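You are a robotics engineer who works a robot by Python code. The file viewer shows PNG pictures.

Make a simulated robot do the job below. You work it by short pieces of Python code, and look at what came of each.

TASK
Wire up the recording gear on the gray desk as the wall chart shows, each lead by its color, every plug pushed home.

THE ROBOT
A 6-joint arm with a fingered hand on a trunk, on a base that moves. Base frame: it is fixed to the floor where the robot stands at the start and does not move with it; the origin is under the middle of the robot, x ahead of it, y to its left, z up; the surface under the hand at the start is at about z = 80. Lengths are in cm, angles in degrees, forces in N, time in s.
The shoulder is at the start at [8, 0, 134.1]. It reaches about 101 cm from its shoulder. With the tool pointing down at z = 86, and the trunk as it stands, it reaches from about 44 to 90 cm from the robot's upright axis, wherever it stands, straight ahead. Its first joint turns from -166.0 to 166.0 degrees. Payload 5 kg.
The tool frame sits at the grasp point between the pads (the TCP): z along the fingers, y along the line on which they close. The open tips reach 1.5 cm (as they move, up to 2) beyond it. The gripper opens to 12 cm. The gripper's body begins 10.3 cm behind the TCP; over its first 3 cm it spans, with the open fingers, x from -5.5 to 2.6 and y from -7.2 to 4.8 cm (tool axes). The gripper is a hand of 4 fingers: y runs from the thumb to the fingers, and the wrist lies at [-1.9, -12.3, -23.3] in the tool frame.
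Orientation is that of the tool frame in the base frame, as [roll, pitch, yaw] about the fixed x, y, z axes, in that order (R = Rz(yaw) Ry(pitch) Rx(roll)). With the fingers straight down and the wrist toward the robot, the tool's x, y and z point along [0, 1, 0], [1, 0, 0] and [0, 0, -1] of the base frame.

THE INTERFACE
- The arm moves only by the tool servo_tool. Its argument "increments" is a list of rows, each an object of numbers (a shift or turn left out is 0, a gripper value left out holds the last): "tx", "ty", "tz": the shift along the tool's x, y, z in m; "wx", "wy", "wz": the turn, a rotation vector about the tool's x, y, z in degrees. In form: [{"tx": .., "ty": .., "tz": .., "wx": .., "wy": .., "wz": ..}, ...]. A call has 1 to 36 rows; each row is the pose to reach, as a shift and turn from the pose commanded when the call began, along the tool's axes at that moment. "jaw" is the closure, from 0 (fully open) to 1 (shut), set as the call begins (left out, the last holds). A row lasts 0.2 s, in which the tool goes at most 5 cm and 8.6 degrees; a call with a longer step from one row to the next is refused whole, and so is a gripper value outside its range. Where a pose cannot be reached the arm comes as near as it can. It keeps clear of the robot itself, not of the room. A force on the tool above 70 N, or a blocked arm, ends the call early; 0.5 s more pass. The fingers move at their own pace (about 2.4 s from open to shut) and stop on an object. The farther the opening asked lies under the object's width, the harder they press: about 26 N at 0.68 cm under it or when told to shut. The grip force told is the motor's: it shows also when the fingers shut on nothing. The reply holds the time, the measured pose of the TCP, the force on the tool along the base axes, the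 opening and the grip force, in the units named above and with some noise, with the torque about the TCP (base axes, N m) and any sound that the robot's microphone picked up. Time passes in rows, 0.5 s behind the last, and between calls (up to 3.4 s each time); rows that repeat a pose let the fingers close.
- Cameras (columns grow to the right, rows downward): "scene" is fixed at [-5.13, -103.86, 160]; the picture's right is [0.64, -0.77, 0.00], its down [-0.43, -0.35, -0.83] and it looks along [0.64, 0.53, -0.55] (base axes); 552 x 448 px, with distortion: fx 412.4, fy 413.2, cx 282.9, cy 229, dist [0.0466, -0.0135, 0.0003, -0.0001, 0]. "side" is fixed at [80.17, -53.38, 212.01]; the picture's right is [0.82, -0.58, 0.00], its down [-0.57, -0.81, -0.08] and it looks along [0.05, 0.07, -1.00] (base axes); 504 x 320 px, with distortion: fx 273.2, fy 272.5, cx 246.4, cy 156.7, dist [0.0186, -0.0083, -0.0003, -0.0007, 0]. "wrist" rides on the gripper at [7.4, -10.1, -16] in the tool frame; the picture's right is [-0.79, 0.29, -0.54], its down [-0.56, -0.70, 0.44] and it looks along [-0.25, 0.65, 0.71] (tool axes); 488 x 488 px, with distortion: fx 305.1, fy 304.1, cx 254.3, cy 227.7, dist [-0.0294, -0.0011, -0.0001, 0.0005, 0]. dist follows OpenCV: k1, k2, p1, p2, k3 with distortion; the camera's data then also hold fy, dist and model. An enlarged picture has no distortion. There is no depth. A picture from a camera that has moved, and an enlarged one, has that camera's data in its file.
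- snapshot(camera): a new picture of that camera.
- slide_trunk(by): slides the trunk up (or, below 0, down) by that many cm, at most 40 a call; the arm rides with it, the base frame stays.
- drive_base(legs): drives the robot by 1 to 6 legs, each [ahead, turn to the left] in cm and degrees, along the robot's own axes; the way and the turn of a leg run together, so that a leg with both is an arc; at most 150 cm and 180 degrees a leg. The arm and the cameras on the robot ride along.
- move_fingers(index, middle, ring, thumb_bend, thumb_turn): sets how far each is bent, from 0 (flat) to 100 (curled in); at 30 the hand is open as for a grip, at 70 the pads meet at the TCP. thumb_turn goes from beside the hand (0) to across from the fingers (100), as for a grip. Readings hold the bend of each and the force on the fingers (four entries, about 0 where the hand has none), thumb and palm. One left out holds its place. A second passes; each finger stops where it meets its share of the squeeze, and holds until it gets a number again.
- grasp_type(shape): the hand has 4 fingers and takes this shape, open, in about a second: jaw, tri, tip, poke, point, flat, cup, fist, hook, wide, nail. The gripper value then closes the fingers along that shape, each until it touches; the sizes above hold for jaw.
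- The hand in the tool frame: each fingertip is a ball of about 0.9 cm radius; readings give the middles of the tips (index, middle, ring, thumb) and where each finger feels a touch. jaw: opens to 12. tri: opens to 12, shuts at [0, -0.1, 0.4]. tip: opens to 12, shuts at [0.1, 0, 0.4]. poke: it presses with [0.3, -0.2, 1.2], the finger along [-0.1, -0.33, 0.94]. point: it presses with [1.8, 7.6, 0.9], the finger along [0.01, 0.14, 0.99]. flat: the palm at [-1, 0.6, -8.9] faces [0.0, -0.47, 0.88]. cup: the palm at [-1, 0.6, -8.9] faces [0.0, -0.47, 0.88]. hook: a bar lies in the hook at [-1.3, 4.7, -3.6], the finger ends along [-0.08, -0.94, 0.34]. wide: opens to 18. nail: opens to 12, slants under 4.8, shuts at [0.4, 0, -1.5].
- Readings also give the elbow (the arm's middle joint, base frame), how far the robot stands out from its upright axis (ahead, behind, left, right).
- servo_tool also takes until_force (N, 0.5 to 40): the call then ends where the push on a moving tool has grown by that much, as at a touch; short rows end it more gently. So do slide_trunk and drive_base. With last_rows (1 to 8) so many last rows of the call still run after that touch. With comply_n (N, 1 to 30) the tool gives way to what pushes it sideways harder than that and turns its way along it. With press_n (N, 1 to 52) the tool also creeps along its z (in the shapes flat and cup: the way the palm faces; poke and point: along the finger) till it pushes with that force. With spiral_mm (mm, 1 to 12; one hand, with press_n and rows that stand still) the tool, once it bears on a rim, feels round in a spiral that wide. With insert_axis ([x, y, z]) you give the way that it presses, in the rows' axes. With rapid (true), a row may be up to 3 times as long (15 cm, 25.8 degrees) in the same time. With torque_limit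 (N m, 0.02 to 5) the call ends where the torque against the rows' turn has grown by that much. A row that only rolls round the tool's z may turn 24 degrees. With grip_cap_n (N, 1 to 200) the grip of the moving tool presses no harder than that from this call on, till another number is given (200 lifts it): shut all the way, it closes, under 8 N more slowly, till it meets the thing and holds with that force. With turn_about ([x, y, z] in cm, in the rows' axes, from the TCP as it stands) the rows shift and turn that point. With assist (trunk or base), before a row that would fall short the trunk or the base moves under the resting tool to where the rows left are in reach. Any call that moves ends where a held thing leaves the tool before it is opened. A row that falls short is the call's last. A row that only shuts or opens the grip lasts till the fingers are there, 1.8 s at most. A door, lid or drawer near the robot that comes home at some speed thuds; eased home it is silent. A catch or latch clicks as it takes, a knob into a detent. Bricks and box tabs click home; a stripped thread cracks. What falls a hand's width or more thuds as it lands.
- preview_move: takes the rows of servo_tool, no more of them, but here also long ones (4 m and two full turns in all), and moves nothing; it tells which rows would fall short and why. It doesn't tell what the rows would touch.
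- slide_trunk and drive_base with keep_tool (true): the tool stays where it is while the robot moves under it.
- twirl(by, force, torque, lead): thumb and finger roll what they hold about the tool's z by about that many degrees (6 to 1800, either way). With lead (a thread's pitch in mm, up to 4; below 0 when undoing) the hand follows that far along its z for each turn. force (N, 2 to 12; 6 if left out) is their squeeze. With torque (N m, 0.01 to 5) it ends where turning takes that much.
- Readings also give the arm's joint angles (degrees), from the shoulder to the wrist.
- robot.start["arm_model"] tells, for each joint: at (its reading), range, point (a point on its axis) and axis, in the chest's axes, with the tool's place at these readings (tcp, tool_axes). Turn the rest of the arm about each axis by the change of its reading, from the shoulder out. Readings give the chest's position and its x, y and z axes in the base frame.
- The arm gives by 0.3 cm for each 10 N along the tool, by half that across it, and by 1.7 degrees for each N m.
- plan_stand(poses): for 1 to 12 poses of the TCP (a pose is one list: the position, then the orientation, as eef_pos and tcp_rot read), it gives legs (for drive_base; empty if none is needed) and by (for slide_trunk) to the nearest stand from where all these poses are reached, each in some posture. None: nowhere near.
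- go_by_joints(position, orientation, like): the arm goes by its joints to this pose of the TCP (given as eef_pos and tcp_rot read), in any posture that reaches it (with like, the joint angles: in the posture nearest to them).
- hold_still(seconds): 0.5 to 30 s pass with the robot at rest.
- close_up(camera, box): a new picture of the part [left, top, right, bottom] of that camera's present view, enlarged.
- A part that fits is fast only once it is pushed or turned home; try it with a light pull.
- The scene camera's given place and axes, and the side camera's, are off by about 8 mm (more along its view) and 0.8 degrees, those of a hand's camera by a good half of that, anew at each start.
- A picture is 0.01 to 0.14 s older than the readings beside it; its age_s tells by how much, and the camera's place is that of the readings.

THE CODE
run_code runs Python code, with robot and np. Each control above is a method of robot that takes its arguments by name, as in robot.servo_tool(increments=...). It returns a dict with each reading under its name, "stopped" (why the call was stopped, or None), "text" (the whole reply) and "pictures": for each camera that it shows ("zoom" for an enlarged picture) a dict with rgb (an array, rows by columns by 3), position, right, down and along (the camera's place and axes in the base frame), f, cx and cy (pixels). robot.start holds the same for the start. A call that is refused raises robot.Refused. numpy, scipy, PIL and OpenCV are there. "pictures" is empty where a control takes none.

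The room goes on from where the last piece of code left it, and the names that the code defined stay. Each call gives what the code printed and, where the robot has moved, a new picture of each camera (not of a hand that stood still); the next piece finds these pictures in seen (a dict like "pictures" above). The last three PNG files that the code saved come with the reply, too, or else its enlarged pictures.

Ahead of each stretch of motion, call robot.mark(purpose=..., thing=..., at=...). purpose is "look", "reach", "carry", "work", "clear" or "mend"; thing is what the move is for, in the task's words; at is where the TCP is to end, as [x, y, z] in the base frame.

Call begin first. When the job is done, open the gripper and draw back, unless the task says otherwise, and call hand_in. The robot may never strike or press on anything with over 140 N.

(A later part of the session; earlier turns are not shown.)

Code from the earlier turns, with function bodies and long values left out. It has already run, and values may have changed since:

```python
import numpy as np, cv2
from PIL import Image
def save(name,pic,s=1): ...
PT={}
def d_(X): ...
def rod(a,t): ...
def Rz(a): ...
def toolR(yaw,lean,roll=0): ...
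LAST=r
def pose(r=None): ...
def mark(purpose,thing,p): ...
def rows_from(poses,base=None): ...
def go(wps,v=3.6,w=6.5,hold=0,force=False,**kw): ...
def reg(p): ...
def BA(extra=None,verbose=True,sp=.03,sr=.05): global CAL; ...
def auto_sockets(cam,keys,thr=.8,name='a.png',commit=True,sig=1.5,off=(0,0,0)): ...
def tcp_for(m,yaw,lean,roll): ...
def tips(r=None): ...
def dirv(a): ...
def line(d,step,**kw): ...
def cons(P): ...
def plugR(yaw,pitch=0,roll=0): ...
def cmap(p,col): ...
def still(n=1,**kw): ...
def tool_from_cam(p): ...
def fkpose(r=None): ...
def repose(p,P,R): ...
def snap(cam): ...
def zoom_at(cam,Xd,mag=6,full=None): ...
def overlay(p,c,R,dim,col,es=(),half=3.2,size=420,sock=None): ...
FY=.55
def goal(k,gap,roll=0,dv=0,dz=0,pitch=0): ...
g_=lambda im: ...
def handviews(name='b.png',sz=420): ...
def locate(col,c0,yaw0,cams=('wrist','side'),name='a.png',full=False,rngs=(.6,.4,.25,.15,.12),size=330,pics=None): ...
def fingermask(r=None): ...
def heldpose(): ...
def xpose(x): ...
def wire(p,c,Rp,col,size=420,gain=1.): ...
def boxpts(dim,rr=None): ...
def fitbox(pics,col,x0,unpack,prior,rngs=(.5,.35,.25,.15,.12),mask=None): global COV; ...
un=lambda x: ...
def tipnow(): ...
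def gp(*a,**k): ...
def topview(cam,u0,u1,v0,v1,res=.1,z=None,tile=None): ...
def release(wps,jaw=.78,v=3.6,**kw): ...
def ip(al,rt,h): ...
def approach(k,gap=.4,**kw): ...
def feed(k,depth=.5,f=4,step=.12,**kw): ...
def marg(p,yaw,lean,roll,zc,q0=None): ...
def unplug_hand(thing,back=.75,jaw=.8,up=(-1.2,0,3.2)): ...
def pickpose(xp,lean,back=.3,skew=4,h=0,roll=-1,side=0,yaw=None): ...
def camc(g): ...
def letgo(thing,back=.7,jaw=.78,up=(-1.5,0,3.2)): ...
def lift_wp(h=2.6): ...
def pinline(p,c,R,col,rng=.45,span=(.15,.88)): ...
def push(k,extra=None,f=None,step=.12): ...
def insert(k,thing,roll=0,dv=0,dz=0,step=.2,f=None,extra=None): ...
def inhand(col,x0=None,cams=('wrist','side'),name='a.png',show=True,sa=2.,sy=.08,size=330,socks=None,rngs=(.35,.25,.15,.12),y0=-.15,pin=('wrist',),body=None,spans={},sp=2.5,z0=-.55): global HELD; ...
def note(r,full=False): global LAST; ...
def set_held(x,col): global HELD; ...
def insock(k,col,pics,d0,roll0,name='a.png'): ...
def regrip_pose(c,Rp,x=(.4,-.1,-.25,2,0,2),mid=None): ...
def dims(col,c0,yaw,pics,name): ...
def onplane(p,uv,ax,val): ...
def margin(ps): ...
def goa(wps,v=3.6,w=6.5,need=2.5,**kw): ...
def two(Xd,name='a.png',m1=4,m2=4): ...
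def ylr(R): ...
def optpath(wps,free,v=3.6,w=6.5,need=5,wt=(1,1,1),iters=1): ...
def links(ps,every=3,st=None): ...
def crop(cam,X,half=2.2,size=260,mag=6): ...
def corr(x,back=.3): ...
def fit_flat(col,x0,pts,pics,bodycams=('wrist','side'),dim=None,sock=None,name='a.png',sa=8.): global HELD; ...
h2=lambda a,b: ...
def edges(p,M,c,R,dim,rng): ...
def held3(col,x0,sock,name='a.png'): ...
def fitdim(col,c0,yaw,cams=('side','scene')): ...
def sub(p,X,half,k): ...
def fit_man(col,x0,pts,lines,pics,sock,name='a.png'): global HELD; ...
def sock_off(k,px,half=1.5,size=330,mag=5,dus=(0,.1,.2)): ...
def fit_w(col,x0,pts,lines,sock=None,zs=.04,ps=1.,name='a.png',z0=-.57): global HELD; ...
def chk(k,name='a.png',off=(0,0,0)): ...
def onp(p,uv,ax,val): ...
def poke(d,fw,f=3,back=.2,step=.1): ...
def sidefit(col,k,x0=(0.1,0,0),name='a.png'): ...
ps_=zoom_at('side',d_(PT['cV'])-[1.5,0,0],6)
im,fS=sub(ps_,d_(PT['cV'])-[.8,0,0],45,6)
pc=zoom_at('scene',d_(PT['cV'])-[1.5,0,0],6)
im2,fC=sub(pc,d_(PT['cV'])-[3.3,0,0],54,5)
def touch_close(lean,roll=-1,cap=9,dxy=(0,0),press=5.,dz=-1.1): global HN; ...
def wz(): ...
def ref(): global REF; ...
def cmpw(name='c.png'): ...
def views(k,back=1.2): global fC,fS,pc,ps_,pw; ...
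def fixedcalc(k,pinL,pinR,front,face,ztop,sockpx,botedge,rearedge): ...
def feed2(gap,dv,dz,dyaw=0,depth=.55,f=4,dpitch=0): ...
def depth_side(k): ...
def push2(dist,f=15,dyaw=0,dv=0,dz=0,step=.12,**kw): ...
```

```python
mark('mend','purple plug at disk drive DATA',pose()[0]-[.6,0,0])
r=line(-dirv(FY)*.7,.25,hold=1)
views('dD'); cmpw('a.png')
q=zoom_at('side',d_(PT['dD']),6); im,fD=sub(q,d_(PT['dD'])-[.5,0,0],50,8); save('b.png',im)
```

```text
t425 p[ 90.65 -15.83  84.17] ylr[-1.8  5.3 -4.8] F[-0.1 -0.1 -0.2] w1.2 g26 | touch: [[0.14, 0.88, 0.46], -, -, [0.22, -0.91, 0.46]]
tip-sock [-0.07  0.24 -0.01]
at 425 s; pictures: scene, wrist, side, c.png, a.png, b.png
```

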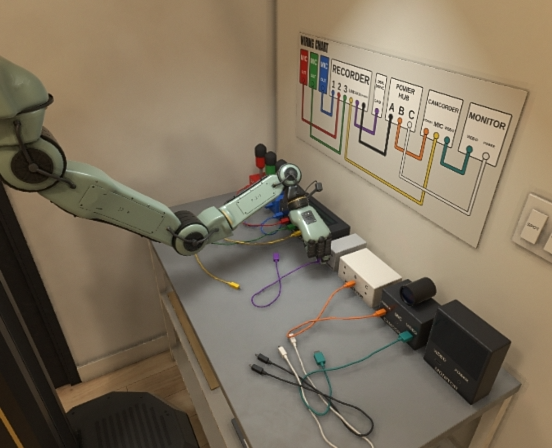

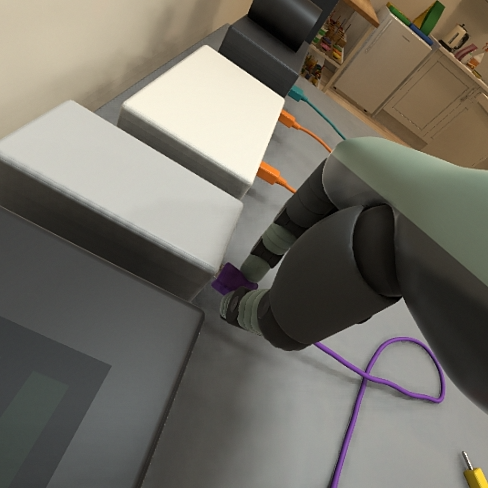

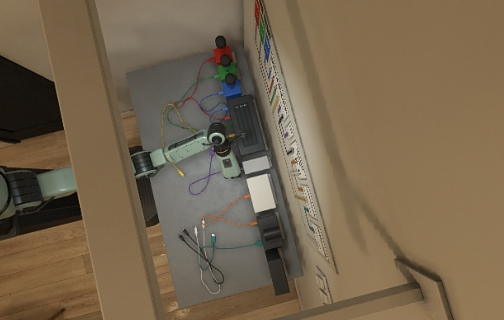

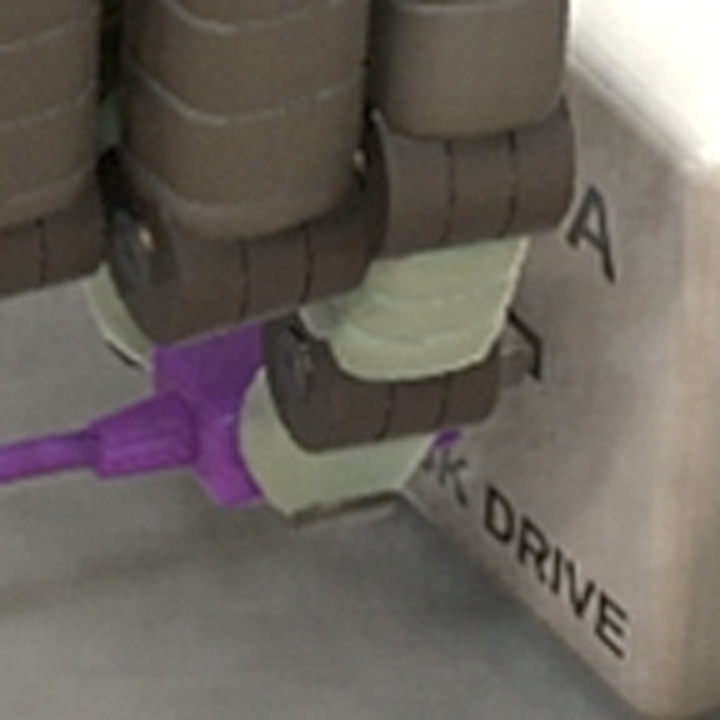

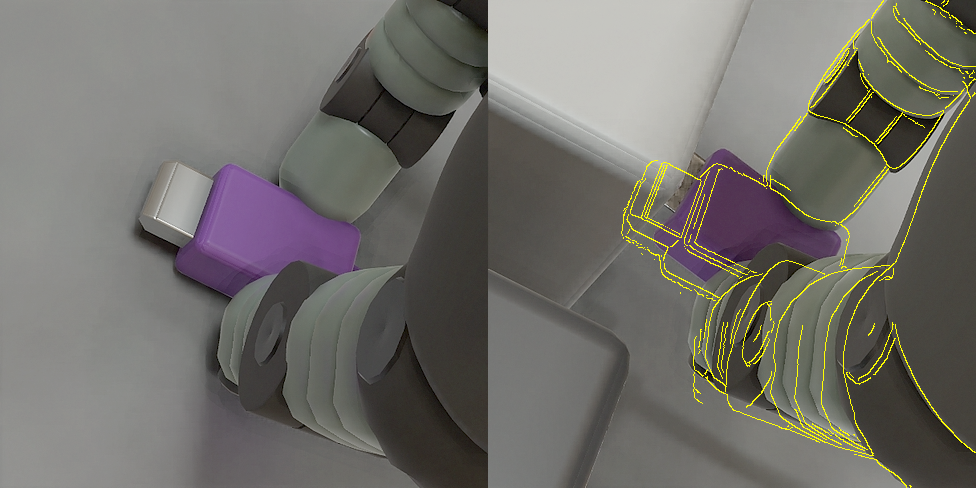

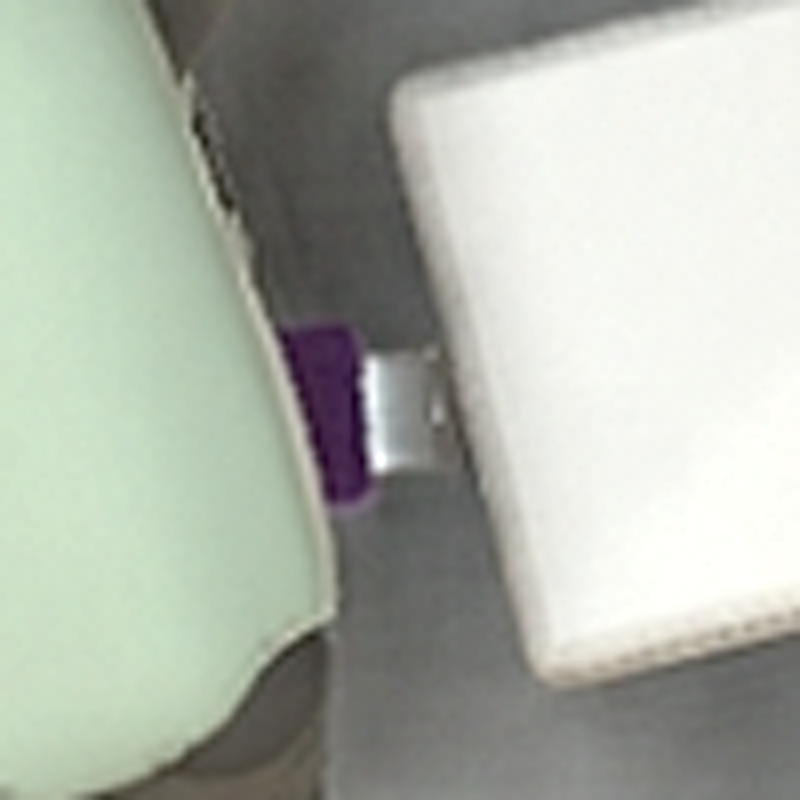

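```python
r=line(-dirv(FY)*1.0,.3,hold=2,grip_cap_n=12)
print(LAST['finger forces'],LAST['fingertips'])
views('dD'); cmpw('a.png')
```

```text
t426 p[ 89.49 -15.75  84.24] ylr[-1.8  5.3 -4.8] F[-0.4 -0.  -0.4] w1.3 g12 | touch: [[0.27, 1.04, 0.36], -, -, [0.22, -0.8, 0.43]]
[11.5, 0.0, 0.0, 0.0, 11.6, 0.0] [[0.21, 1.46, 0.37], [-1.06, -0.3, -6.91], [-3.34, -0.53, -7.81], [0.31, -1.59, 0.42]]
tip-sock [-1.23  0.32  0.06]
at 427 s; pictures: scene, wrist, side, b.png, c.png, a.png
```

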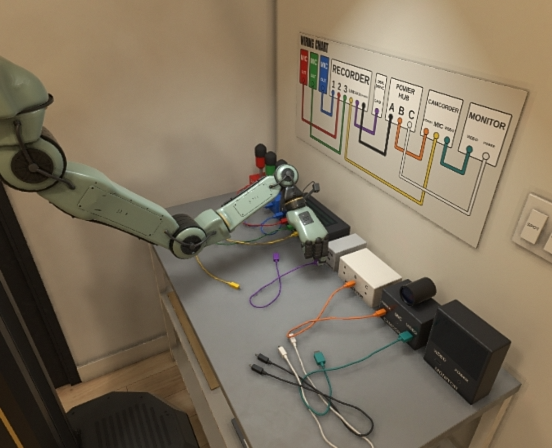

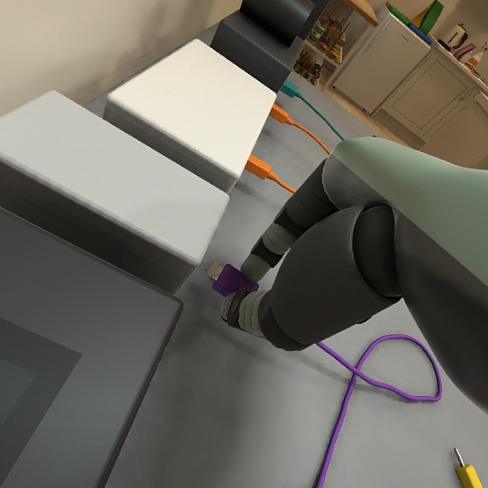

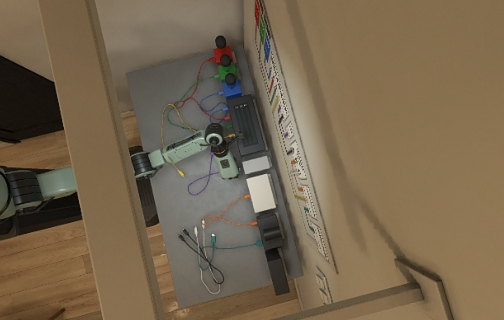

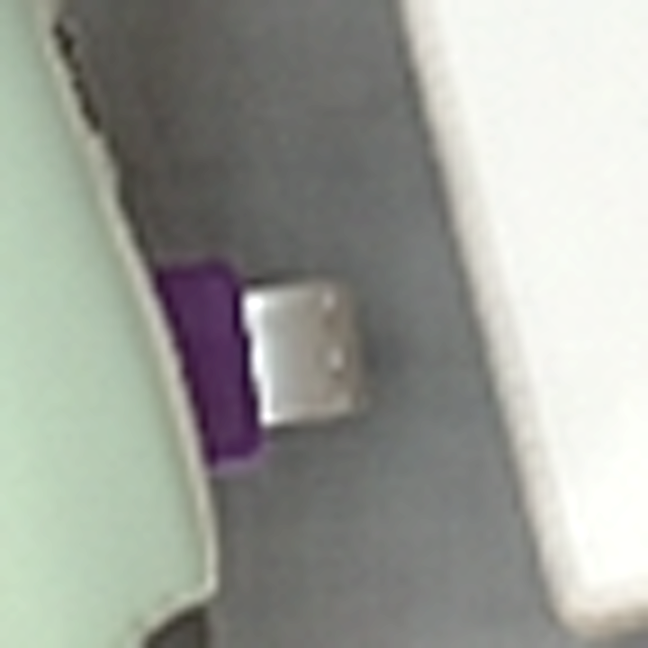

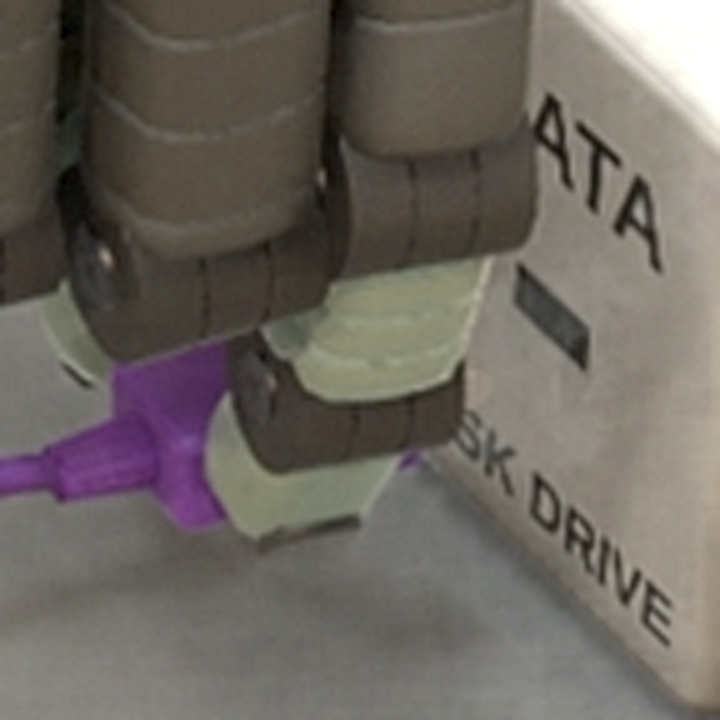

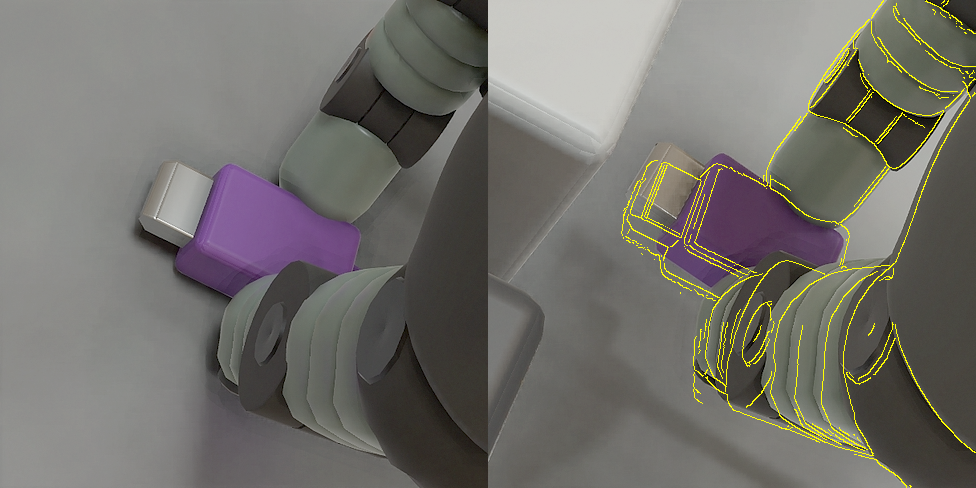

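```python
A=onp(q,fD(420,73),2,85.5); B=onp(q,fD(580,686),2,84); print('disk sides',A.round(2),B.round(2),'mid',((A+B)/2).round(2))
fixedcalc('dD',(300,282),(315,422),[(240,285),(262,440)],[(400,10),(551,590)],85.5,(552,318),(212,526),(172,514))
print('tip corner',onp(pc,fC(478,378),0,92.6).round(2))
x=inhand('pu',[.55,-.1,-.47,-6,-1,3],cams=('wrist','side'),pin=(),body=('wrist',),sp=1.5,sa=8,z0=-.45,socks='dD')
```

```text
disk sides [ 94.12 -13.18  85.5 ] [ 94.22 -19.31  84.  ] mid [ 94.17 -16.25  84.75]
pin w 1.23 vc -16.22 yaw -5.6 front u 91.72 | face u 93.76 sock [ 93.76 -16.12  83.29] (PT [ 93.68 -16.24  83.44]) | rear axis z [83.19 83.19]
gap 1.14 dv -0.10 dz [-0.1 -0.1]
tip corner [ 92.6  -16.52  83.2 ]
inhand [ 0.48 -0.17 -0.49 -6.35 -2.7   3.25] line [-2.  -1.3] n [51] ypr [-8.3 -1.9 -1. ] tip-sock [-1.17 -0.04 -0.12] pinres []
at 427 s; pictures: a.png
```

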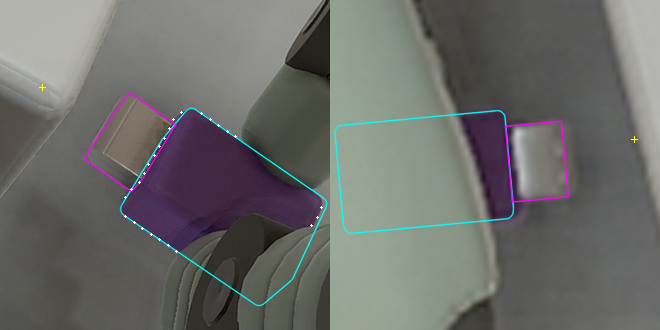

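```python
set_held([.5,-.14,-.47,-5.5,-1,3.5],'pu')
mark('work','purple plug into disk drive DATA',goal('dD',-.9)[:3])
def near(dist,dv=0,dz=0,dyaw=0,n=4):
    P,R=pose(); e=dirv(FY); T=tipnow(); ps=[]
    for i in range(n):
        k=min(1,(i+1)/(n-1.5)); Rd=Rz(dyaw*k); ps.append((T+Rd@(P-T)+np.array([0,dv,dz])*k+e*dist*(i+1)/n,Rd@R))
    return note(robot.servo_tool(increments=rows_from(ps)))
near(.88,.02,0,7.5); views('dD')
```

```text
t428 p[ 90.31 -16.29  84.2 ] ylr[ 5.5  4.8 -5.1] F[ 0.2 -1.5  0.1] w1.3 g12 | touch: [[0.19, 1.01, 0.34], -, -, [0.21, -0.81, 0.4]]
tip-sock [-0.3  -0.12 -0.11]
at 428 s; pictures: scene, wrist, side, b.png, c.png, a.png
```

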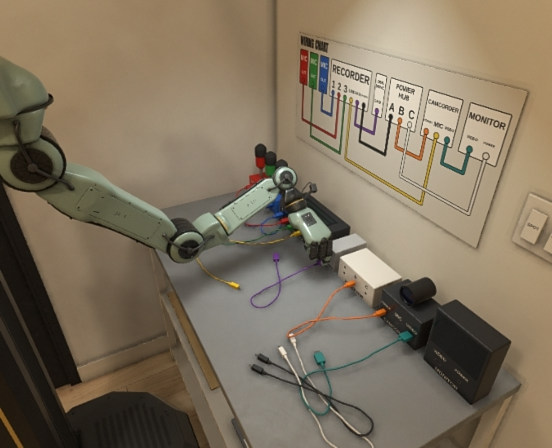

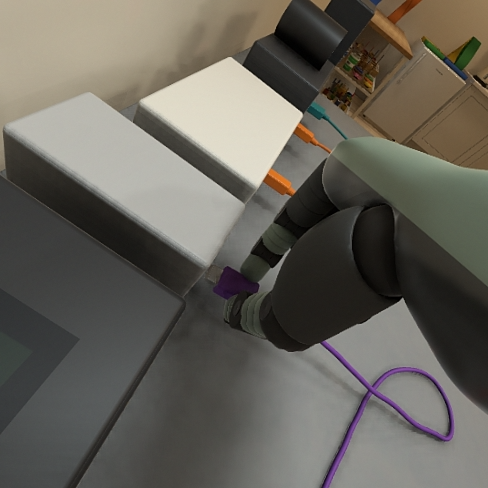

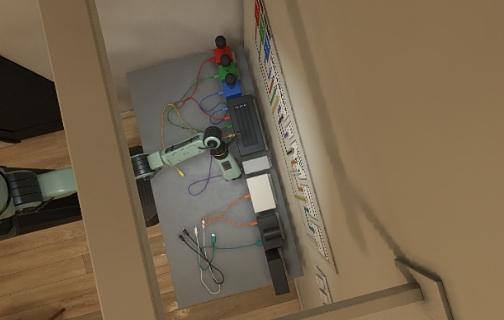

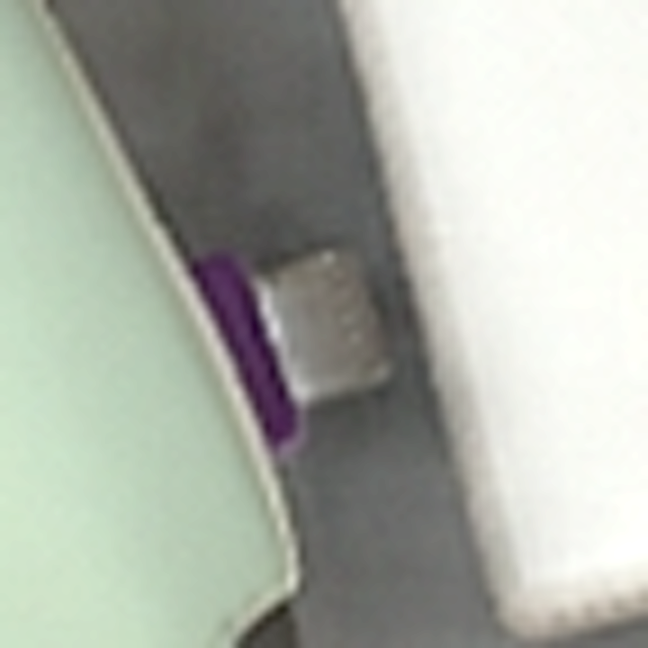

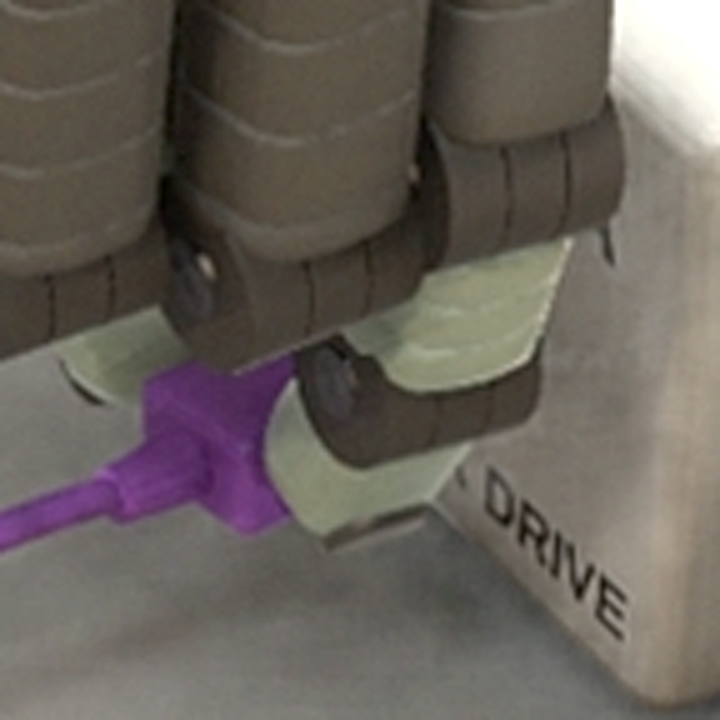

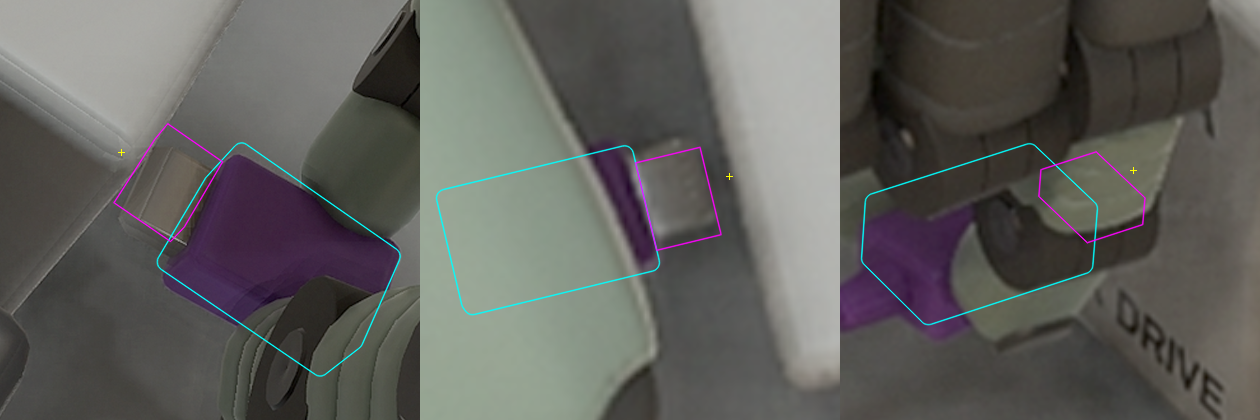

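```python
fixedcalc('dD',(300,260),(345,392),[(250,272),(303,420)],[(342,10),(495,590)],85.5,None,(268,526),(222,515))
print(onp(ps_,fS(345,250),2,83.4).round(2),onp(ps_,fS(391,374),2,83.4).round(2))
```

```text
pin w 1.22 vc -16.20 yaw 6.0 front u 92.45 | face u 93.76 sock [ 93.76 -16.13  83.34] (PT [ 93.68 -16.24  83.44]) | rear axis z [83.2  83.29]
gap 0.41 dv -0.07 dz [-0.14 -0.05]
[ 93.24 -15.6   83.4 ] [ 93.37 -16.75  83.4 ]
at 428 s; pictures: none, as the robot has not moved
```

```python
r=feed2(.4,-.1,0,dyaw=-1,depth=.6,f=5); print('tip-sock',(tipnow()-d_(PT['dD'])).round(2)); views('dD')
```

```text
t430 p[ 91.09 -16.47  84.17] ylr[ 4.6  4.9 -5.1] F[-2.1 -0.2  0.6] w1.4 g12 STOP:force | touch: [[0.13, 1.03, 0.35], -, -, [0.08, -0.84, 0.45]]
tip-sock [ 0.48 -0.34 -0.13]
tip-sock [ 0.48 -0.34 -0.13]
at 430 s; pictures: scene, wrist, side, b.png, c.png, a.png
```

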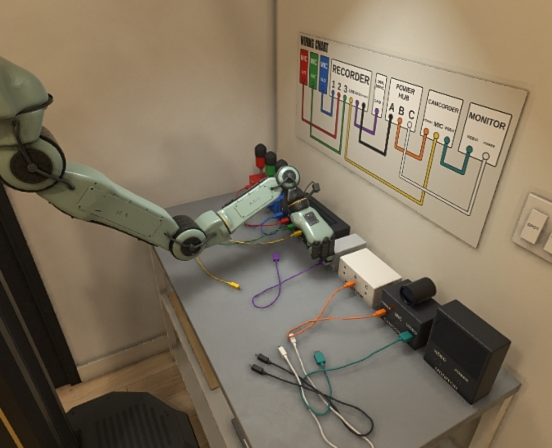

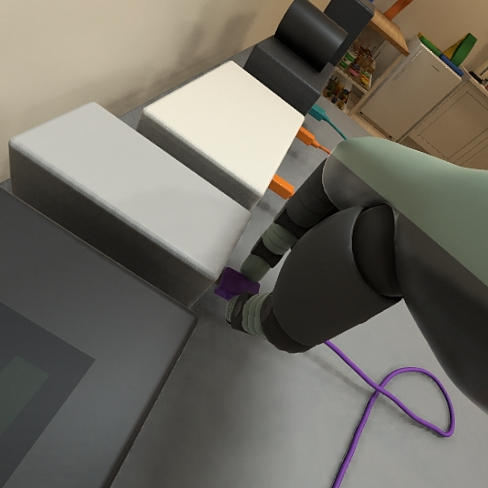

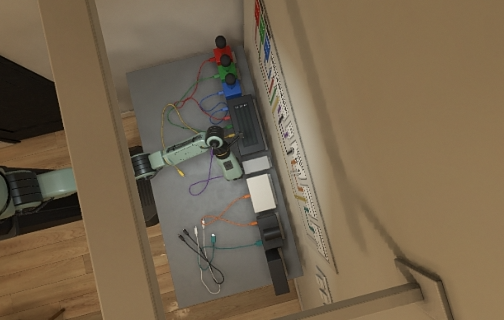

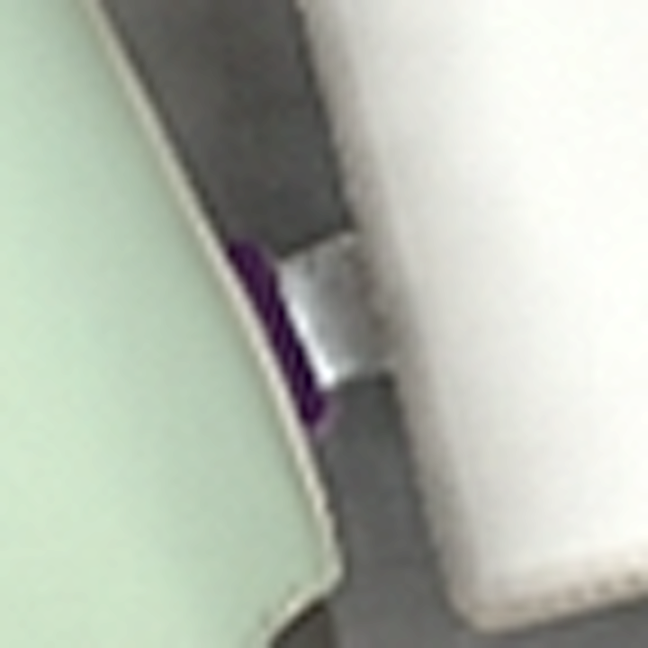

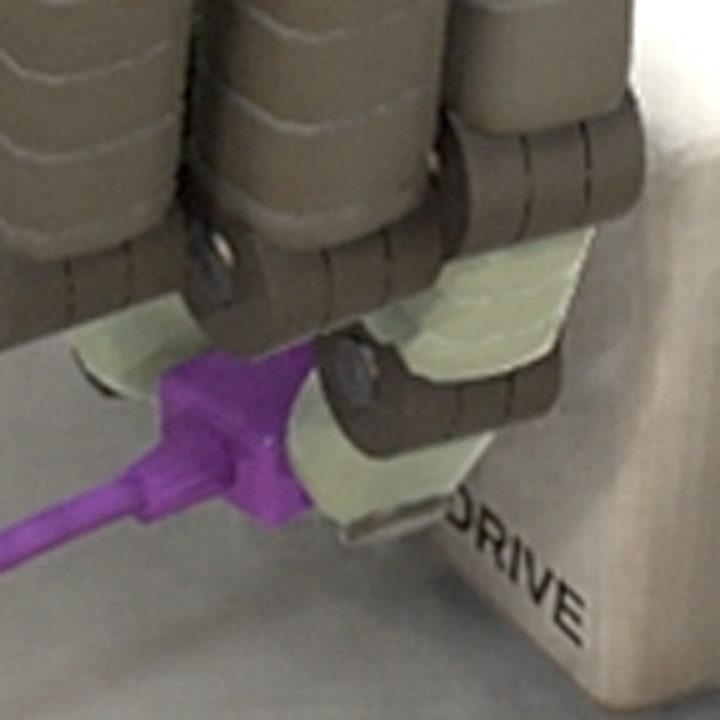

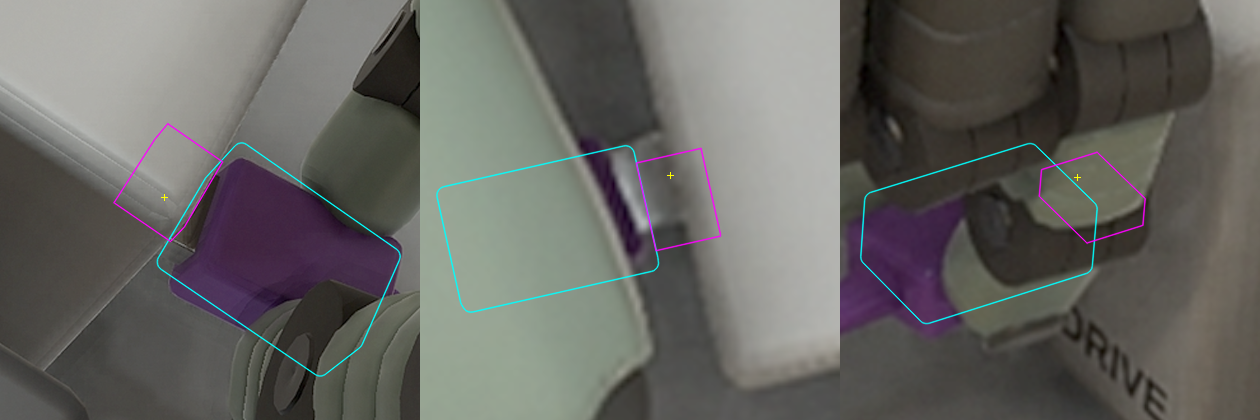

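```python
r=push2(.5,f=7,dyaw=-5,dv=.17,step=.1); print(LAST['finger forces']); views('dD')
```

```text
t432 p[ 90.97 -15.9   84.13] ylr[-0.8  4.6 -5.1] F[-4.7 -1.9  1.2] w1.3 g13 STOP:force | touch: [[0.21, 1.1, 0.47], -, -, [0.17, -0.76, 0.49]]
[12.3, 0.0, 0.0, 0.1, 10.8, 0.1]
tip-sock [ 0.33 -0.07 -0.19]
at 432 s; pictures: scene, wrist, side, b.png, c.png, a.png
```

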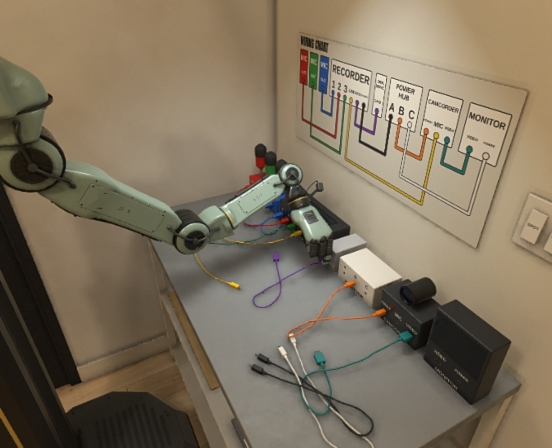

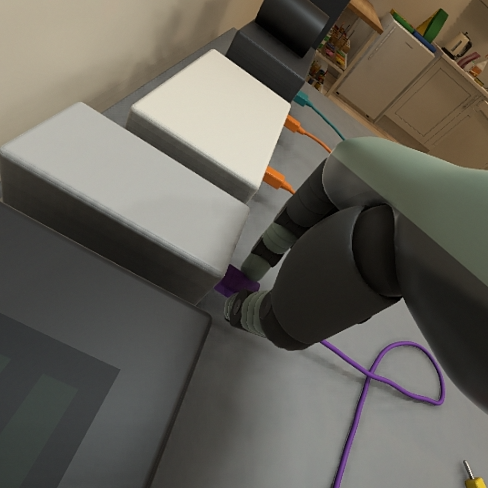

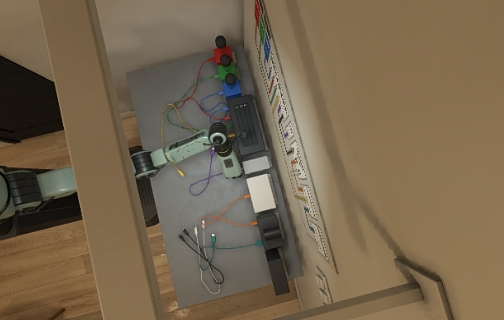

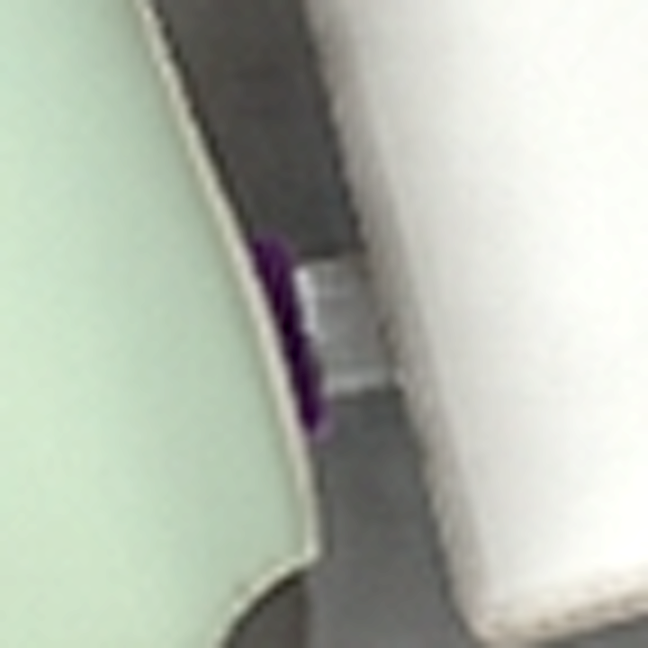

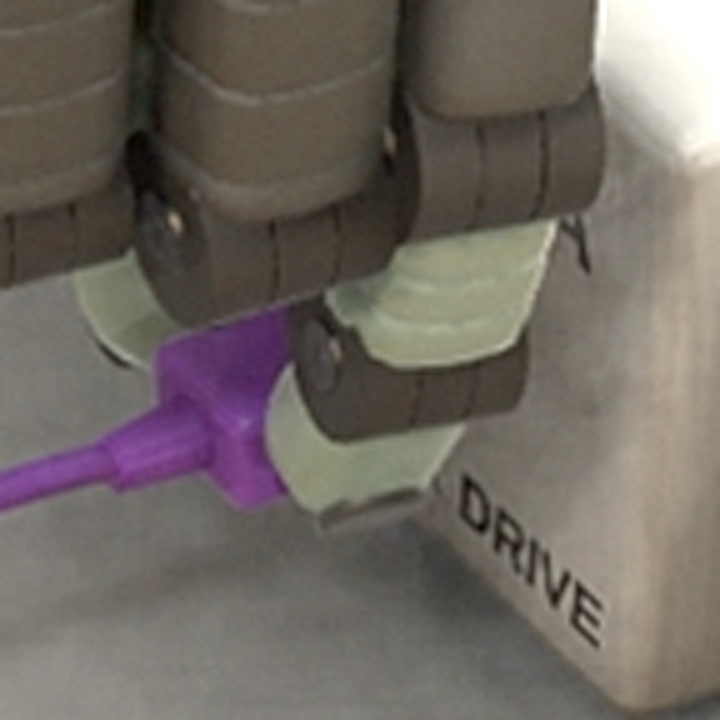

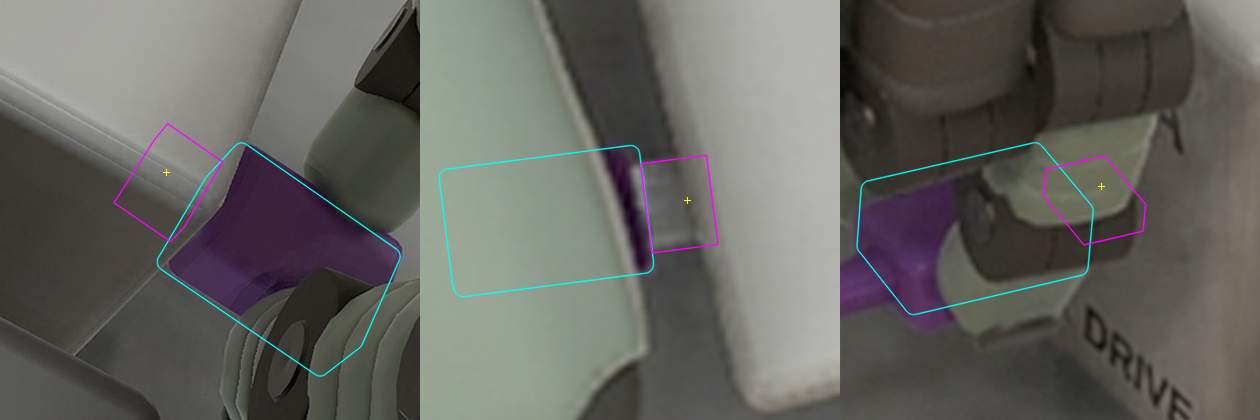

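```python
r=push2(1.3,f=14,dv=-.12,dz=.08,step=.1,grip_cap_n=200); print(LAST['finger forces']); depth_side('dD')
```

```text
t435 p[ 91.8  -15.94  84.31] ylr[-0.9  4.5 -5. ] F[-15.8  -1.5   3. ] w1.2 g26 | touch: [[0.09, 1.06, 0.41], -, -, [-0.1, -0.67, 0.28]] | heard: snap
[25.9, 0.0, 0.0, 0.1, 24.9, 0.0]
at 435 s; pictures: scene, wrist, side, a.png
```

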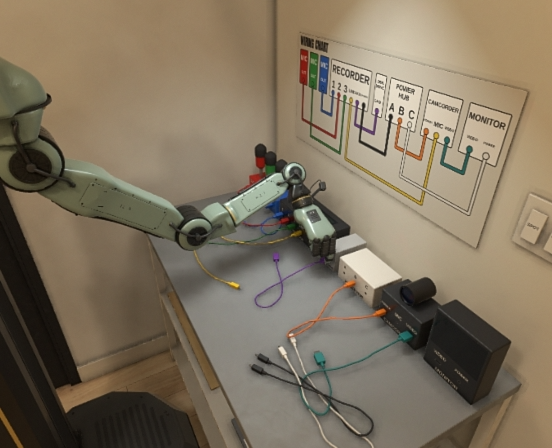

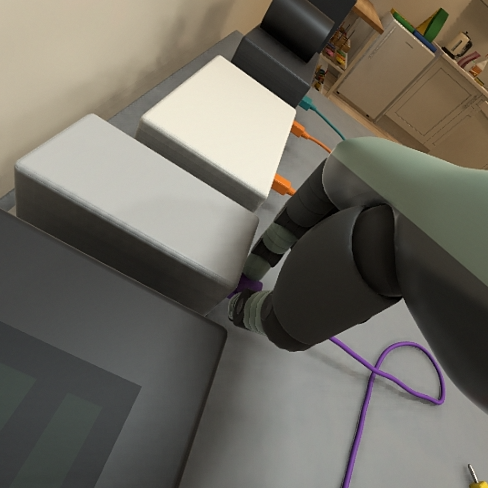

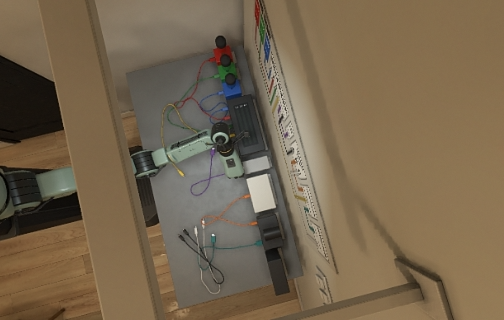

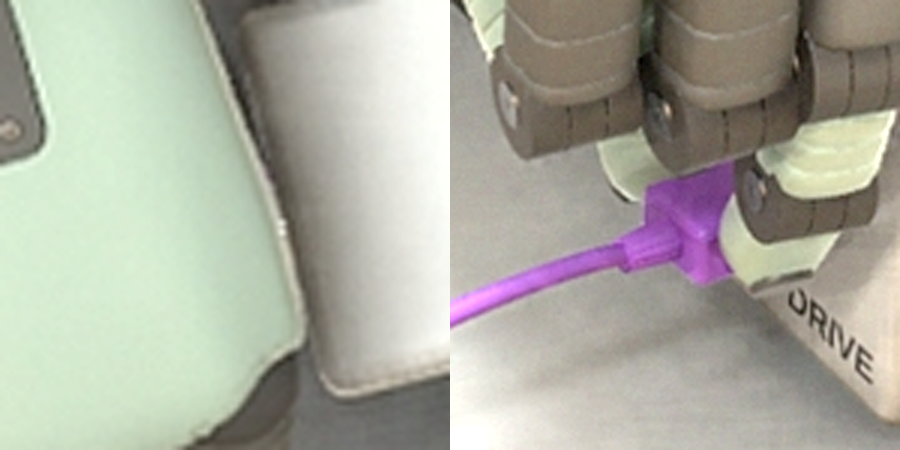

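```python
save('a.png',np.hstack([crop('scene',[81,-5.5,80.7],3,400),crop('side',[81,-5.5,80.7],3,400)]))
```

```text
at 435 s; pictures: a.png
```

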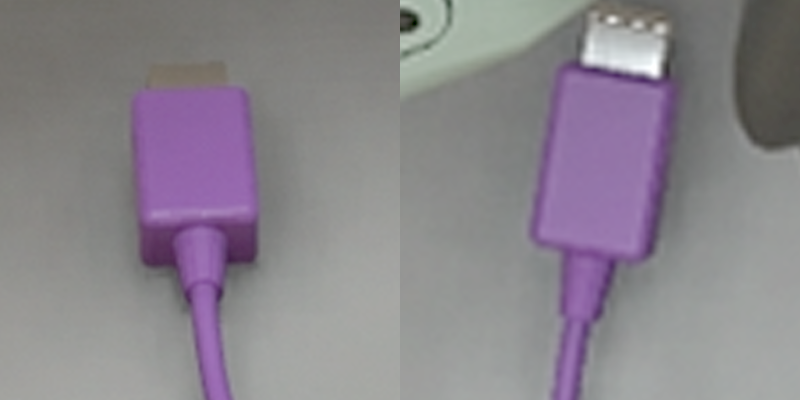

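```python
xP2=locate('pu',[81.4,-5.1],66,cams=('scene','side'),name='b.png')
letgo('purple plug in the disk drive',back=.7,jaw=.76,up=(-2.5,.5,3))
pk=pickpose(xP2,5,back=.4,skew=4,h=.6,roll=-.5)
mark('reach','other purple plug',pk[:3])
goa([(84.5,-10,88,28,6,-2),(pk[0]+.1,pk[1]-.2,pk[2]+2.2,pk[3]-5,5,-.5),pk],jaw=.75)
x=locate('pu',xP2[:2],xP2[2],cams=('wrist','scene'))
a,b=tips(); print(a.round(2),b.round(2),np.round(corr(x,.4),2))
```

```text
pu [81.21 -4.93 65.69] [83, 89]
t436 p[ 91.62 -16.07  84.43] ylr[-0.7  4.8 -4.8] F[-5.  -1.3  1.7] w1.2 g26 | touch: [[0.11, 1.08, 0.45], -, -, [0.04, -0.75, 0.3]]
n 6 margin 5 [  -6.   39.   77.  -45. -110.   81.] err 0.00 maxdq 3 elbow z 98 end [  -6.   39.   77.  -45. -110.   81.]
t438 p[ 89.22 -15.35  87.28] ylr[-0.6  4.9 -5. ] F[ 0.4 -0.9  0.9] w3.0 g0
n 12 margin 6 [  -7.   38.   79.  -45. -109.   80.] err 0.00 maxdq 6 elbow z 89 end [ -7.  13. 111. -17. -90.  32.]
t441 p[81.06 -5.56 81.98] ylr[61.7  4.9 -0.6] F[ 1.1 -0.6 -1. ] w3.0 g0
pu [81.24 -4.93 63.93] [64, 56]
[83.23 -6.53 81.45] [78.82 -4.31 81.53] [0.04 0.14]
at 441 s; pictures: scene, wrist, side, b.png, a.png
```

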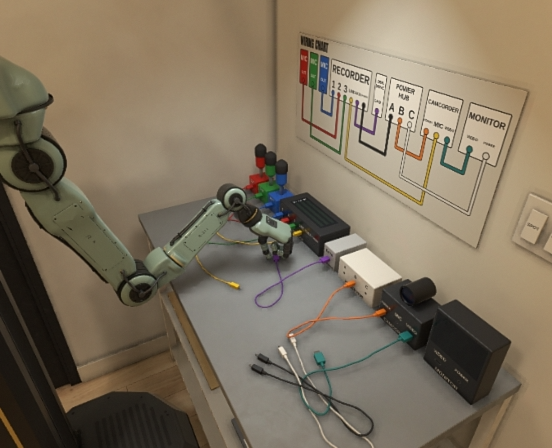

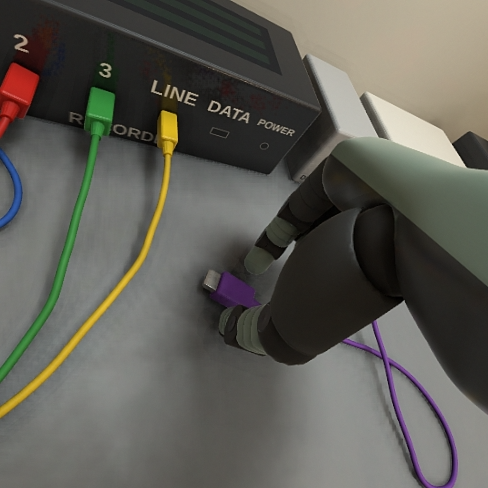

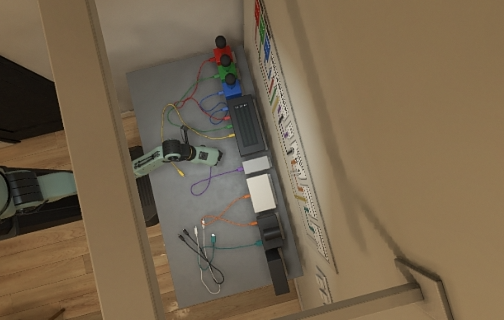

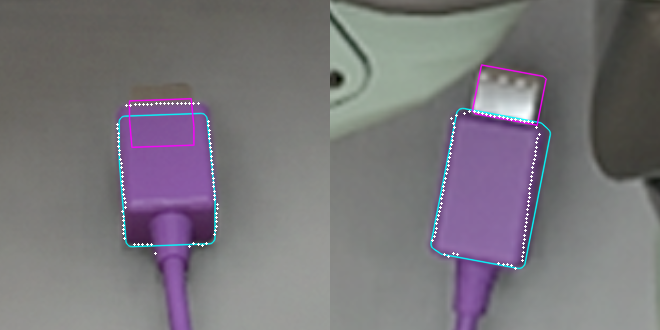

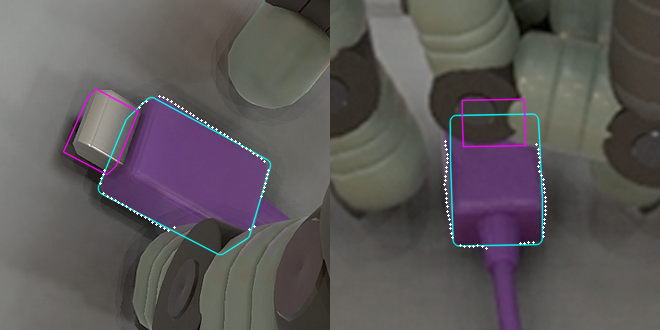

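```python
xf=locate('pu',[81.24,-4.93,80.7],[65,3,0],cams=('wrist','scene','side'),full=True,name='a.png')
save('b.png',np.hstack([crop('wrist',d_(PT[k]),1.5,330,5) for k in ('rD','rP')]))
```

```text
pu [81.23 -4.9  80.65 64.53  5.35 -2.16] [65, 55, 0]
at 441 s; pictures: a.png, b.png
```

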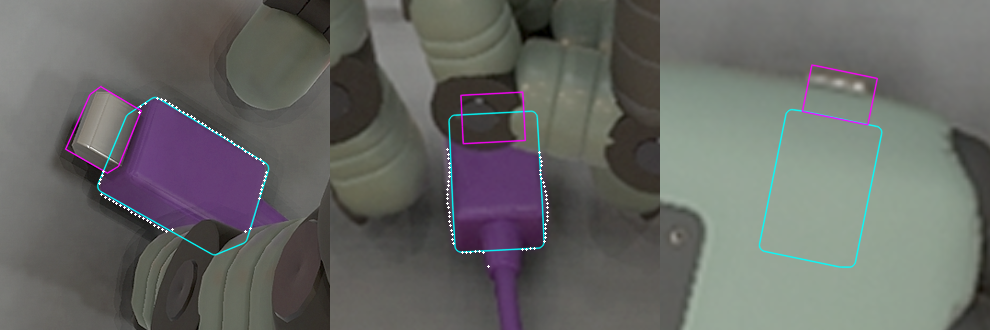

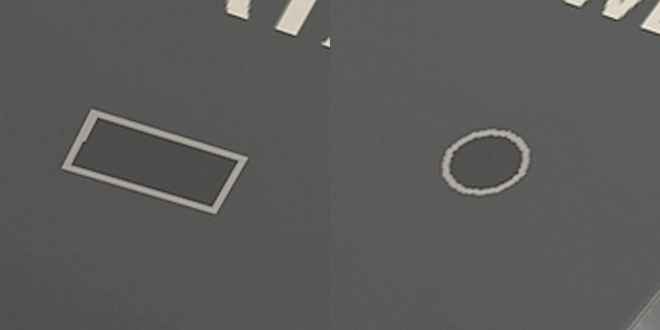

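```python
sock_off('rD',(155,161.5),dus=(0,)); sock_off('rP',(156,162),dus=(0,))
pk=pickpose([xf[0],xf[1],xf[3]],10,back=.4,skew=3.5,h=.45,roll=-1)
go([pk],v=1,w=3.5)
ok=touch_close(10,-1,dz=-.8); HN=toolR(0,5,-1).T
if ok:
    x=inhand('pu',[.4,-.12,-.45,3,0,3],cams=('wrist','scene'),pin=(),body=('wrist',),sp=4,z0=-.45); ref(); print(LAST['finger forces'])
```

```text
rD [(0, [0.1, 0.0])]
rP [(0, [0.09, 0.0])]
n 3 margin 26 [ -7.  13. 111. -17. -89.  32.] err 0.01 maxdq 2 elbow z 89 end [ -5.  11. 112. -14. -87.  34.]
t442 p[80.97 -5.54 81.92] ylr[61.2 10.1 -1.1] F[ 0.2  0.2 -0.2] w3.0 g0
t443 p[81.16 -5.5  81.61] ylr[61.2 10.1 -1.1] F[-0.8  0.4  0.5] w3.0 g0 STOP:force | touch: [-, -, -, [-0.69, -2.73, 1.49]]
tips [83.36 -6.44 81.12] [78.96 -4.2  81.15]
t446 p[81.14 -5.43 81.6 ] ylr[61.2 10.1 -1.1] F[-2.5  0.   4.4] w1.6 g9 | touch: [[0.13, 0.8, 0.42], -, -, [-0.2, -1.22, 0.76]]
inhand [ 0.42 -0.01 -0.35  6.72  5.88  2.6 ] line [3.5 2.5] n [38] ypr [68.1 10.9  1.9]  pinres []
[6.8, 0.0, 0.0, 0.0, 11.4, 0.0]
at 446 s; pictures: scene, wrist, side, a.png
```

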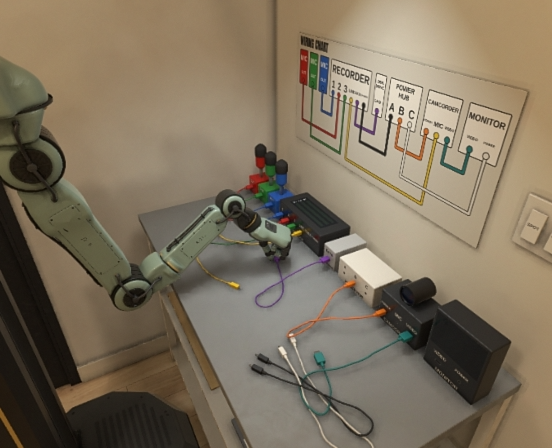

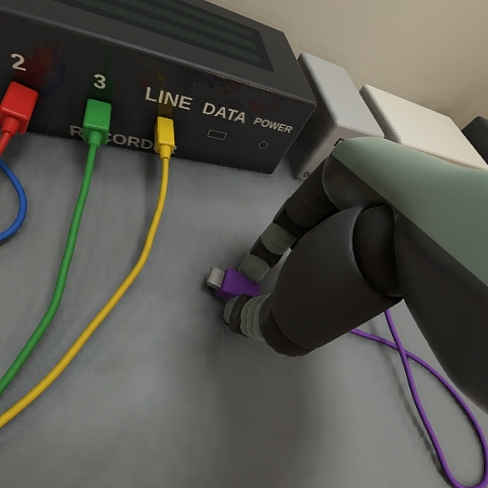

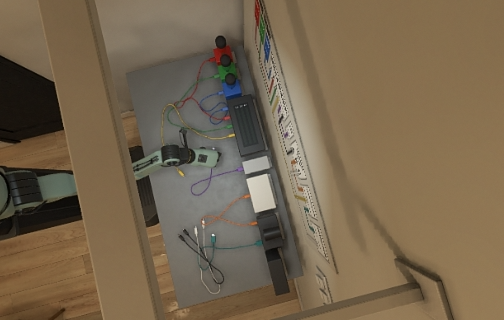

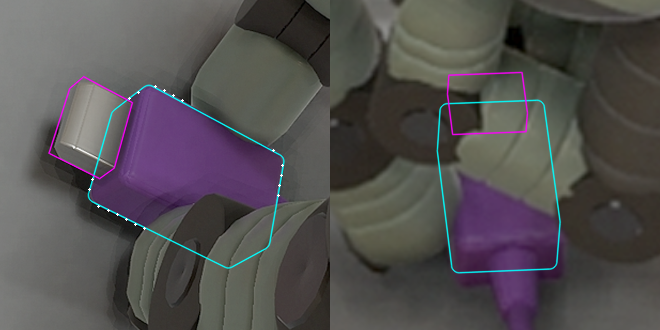

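```python
set_held([.42,-.08,-.42,4,3,2.6],'pu')
g=goal('rD',2.2,roll=0); print(np.round(g,1))
mark('carry','purple plug to recorder DATA',g[:3])
lw=lift_wp(2.2)
goa([lw,(84.5,-5.5,85.2,28,8,-1),(g[0]-1,g[1],g[2]+.1,g[3]+3,g[4]+1,g[5]),g],hold=1,need=1.5)
print(LAST['finger forces']); views('rD'); save('b.png',np.hstack([g_(REF),g_(wz()),cv2.resize(np.array(Image.open('b.png')),(488,488))]))
```

```text
[88.5 -3.8 84.3 -3.4  2.2 -3.8]
n 14 margin 1 [ -17.   41.   67.  -44. -114.   93.] err 0.00 maxdq 8 elbow z 89 end [ -16.   43.   63.  -43. -114.   95.]
t449 p[88.64 -3.91 83.99] ylr[-3.7  2.1 -3.8] F[ 0.3  0.3 -0.3] w1.6 g8 | touch: [[0.15, 0.94, 0.38], -, -, [0.19, -0.9, 0.4]]
[7.5, 0.0, 0.1, 0.1, 7.5, 0.1]
tip-sock [-2.07 -0.11 -0.27]
at 449 s; pictures: scene, wrist, side, c.png, a.png, b.png
```

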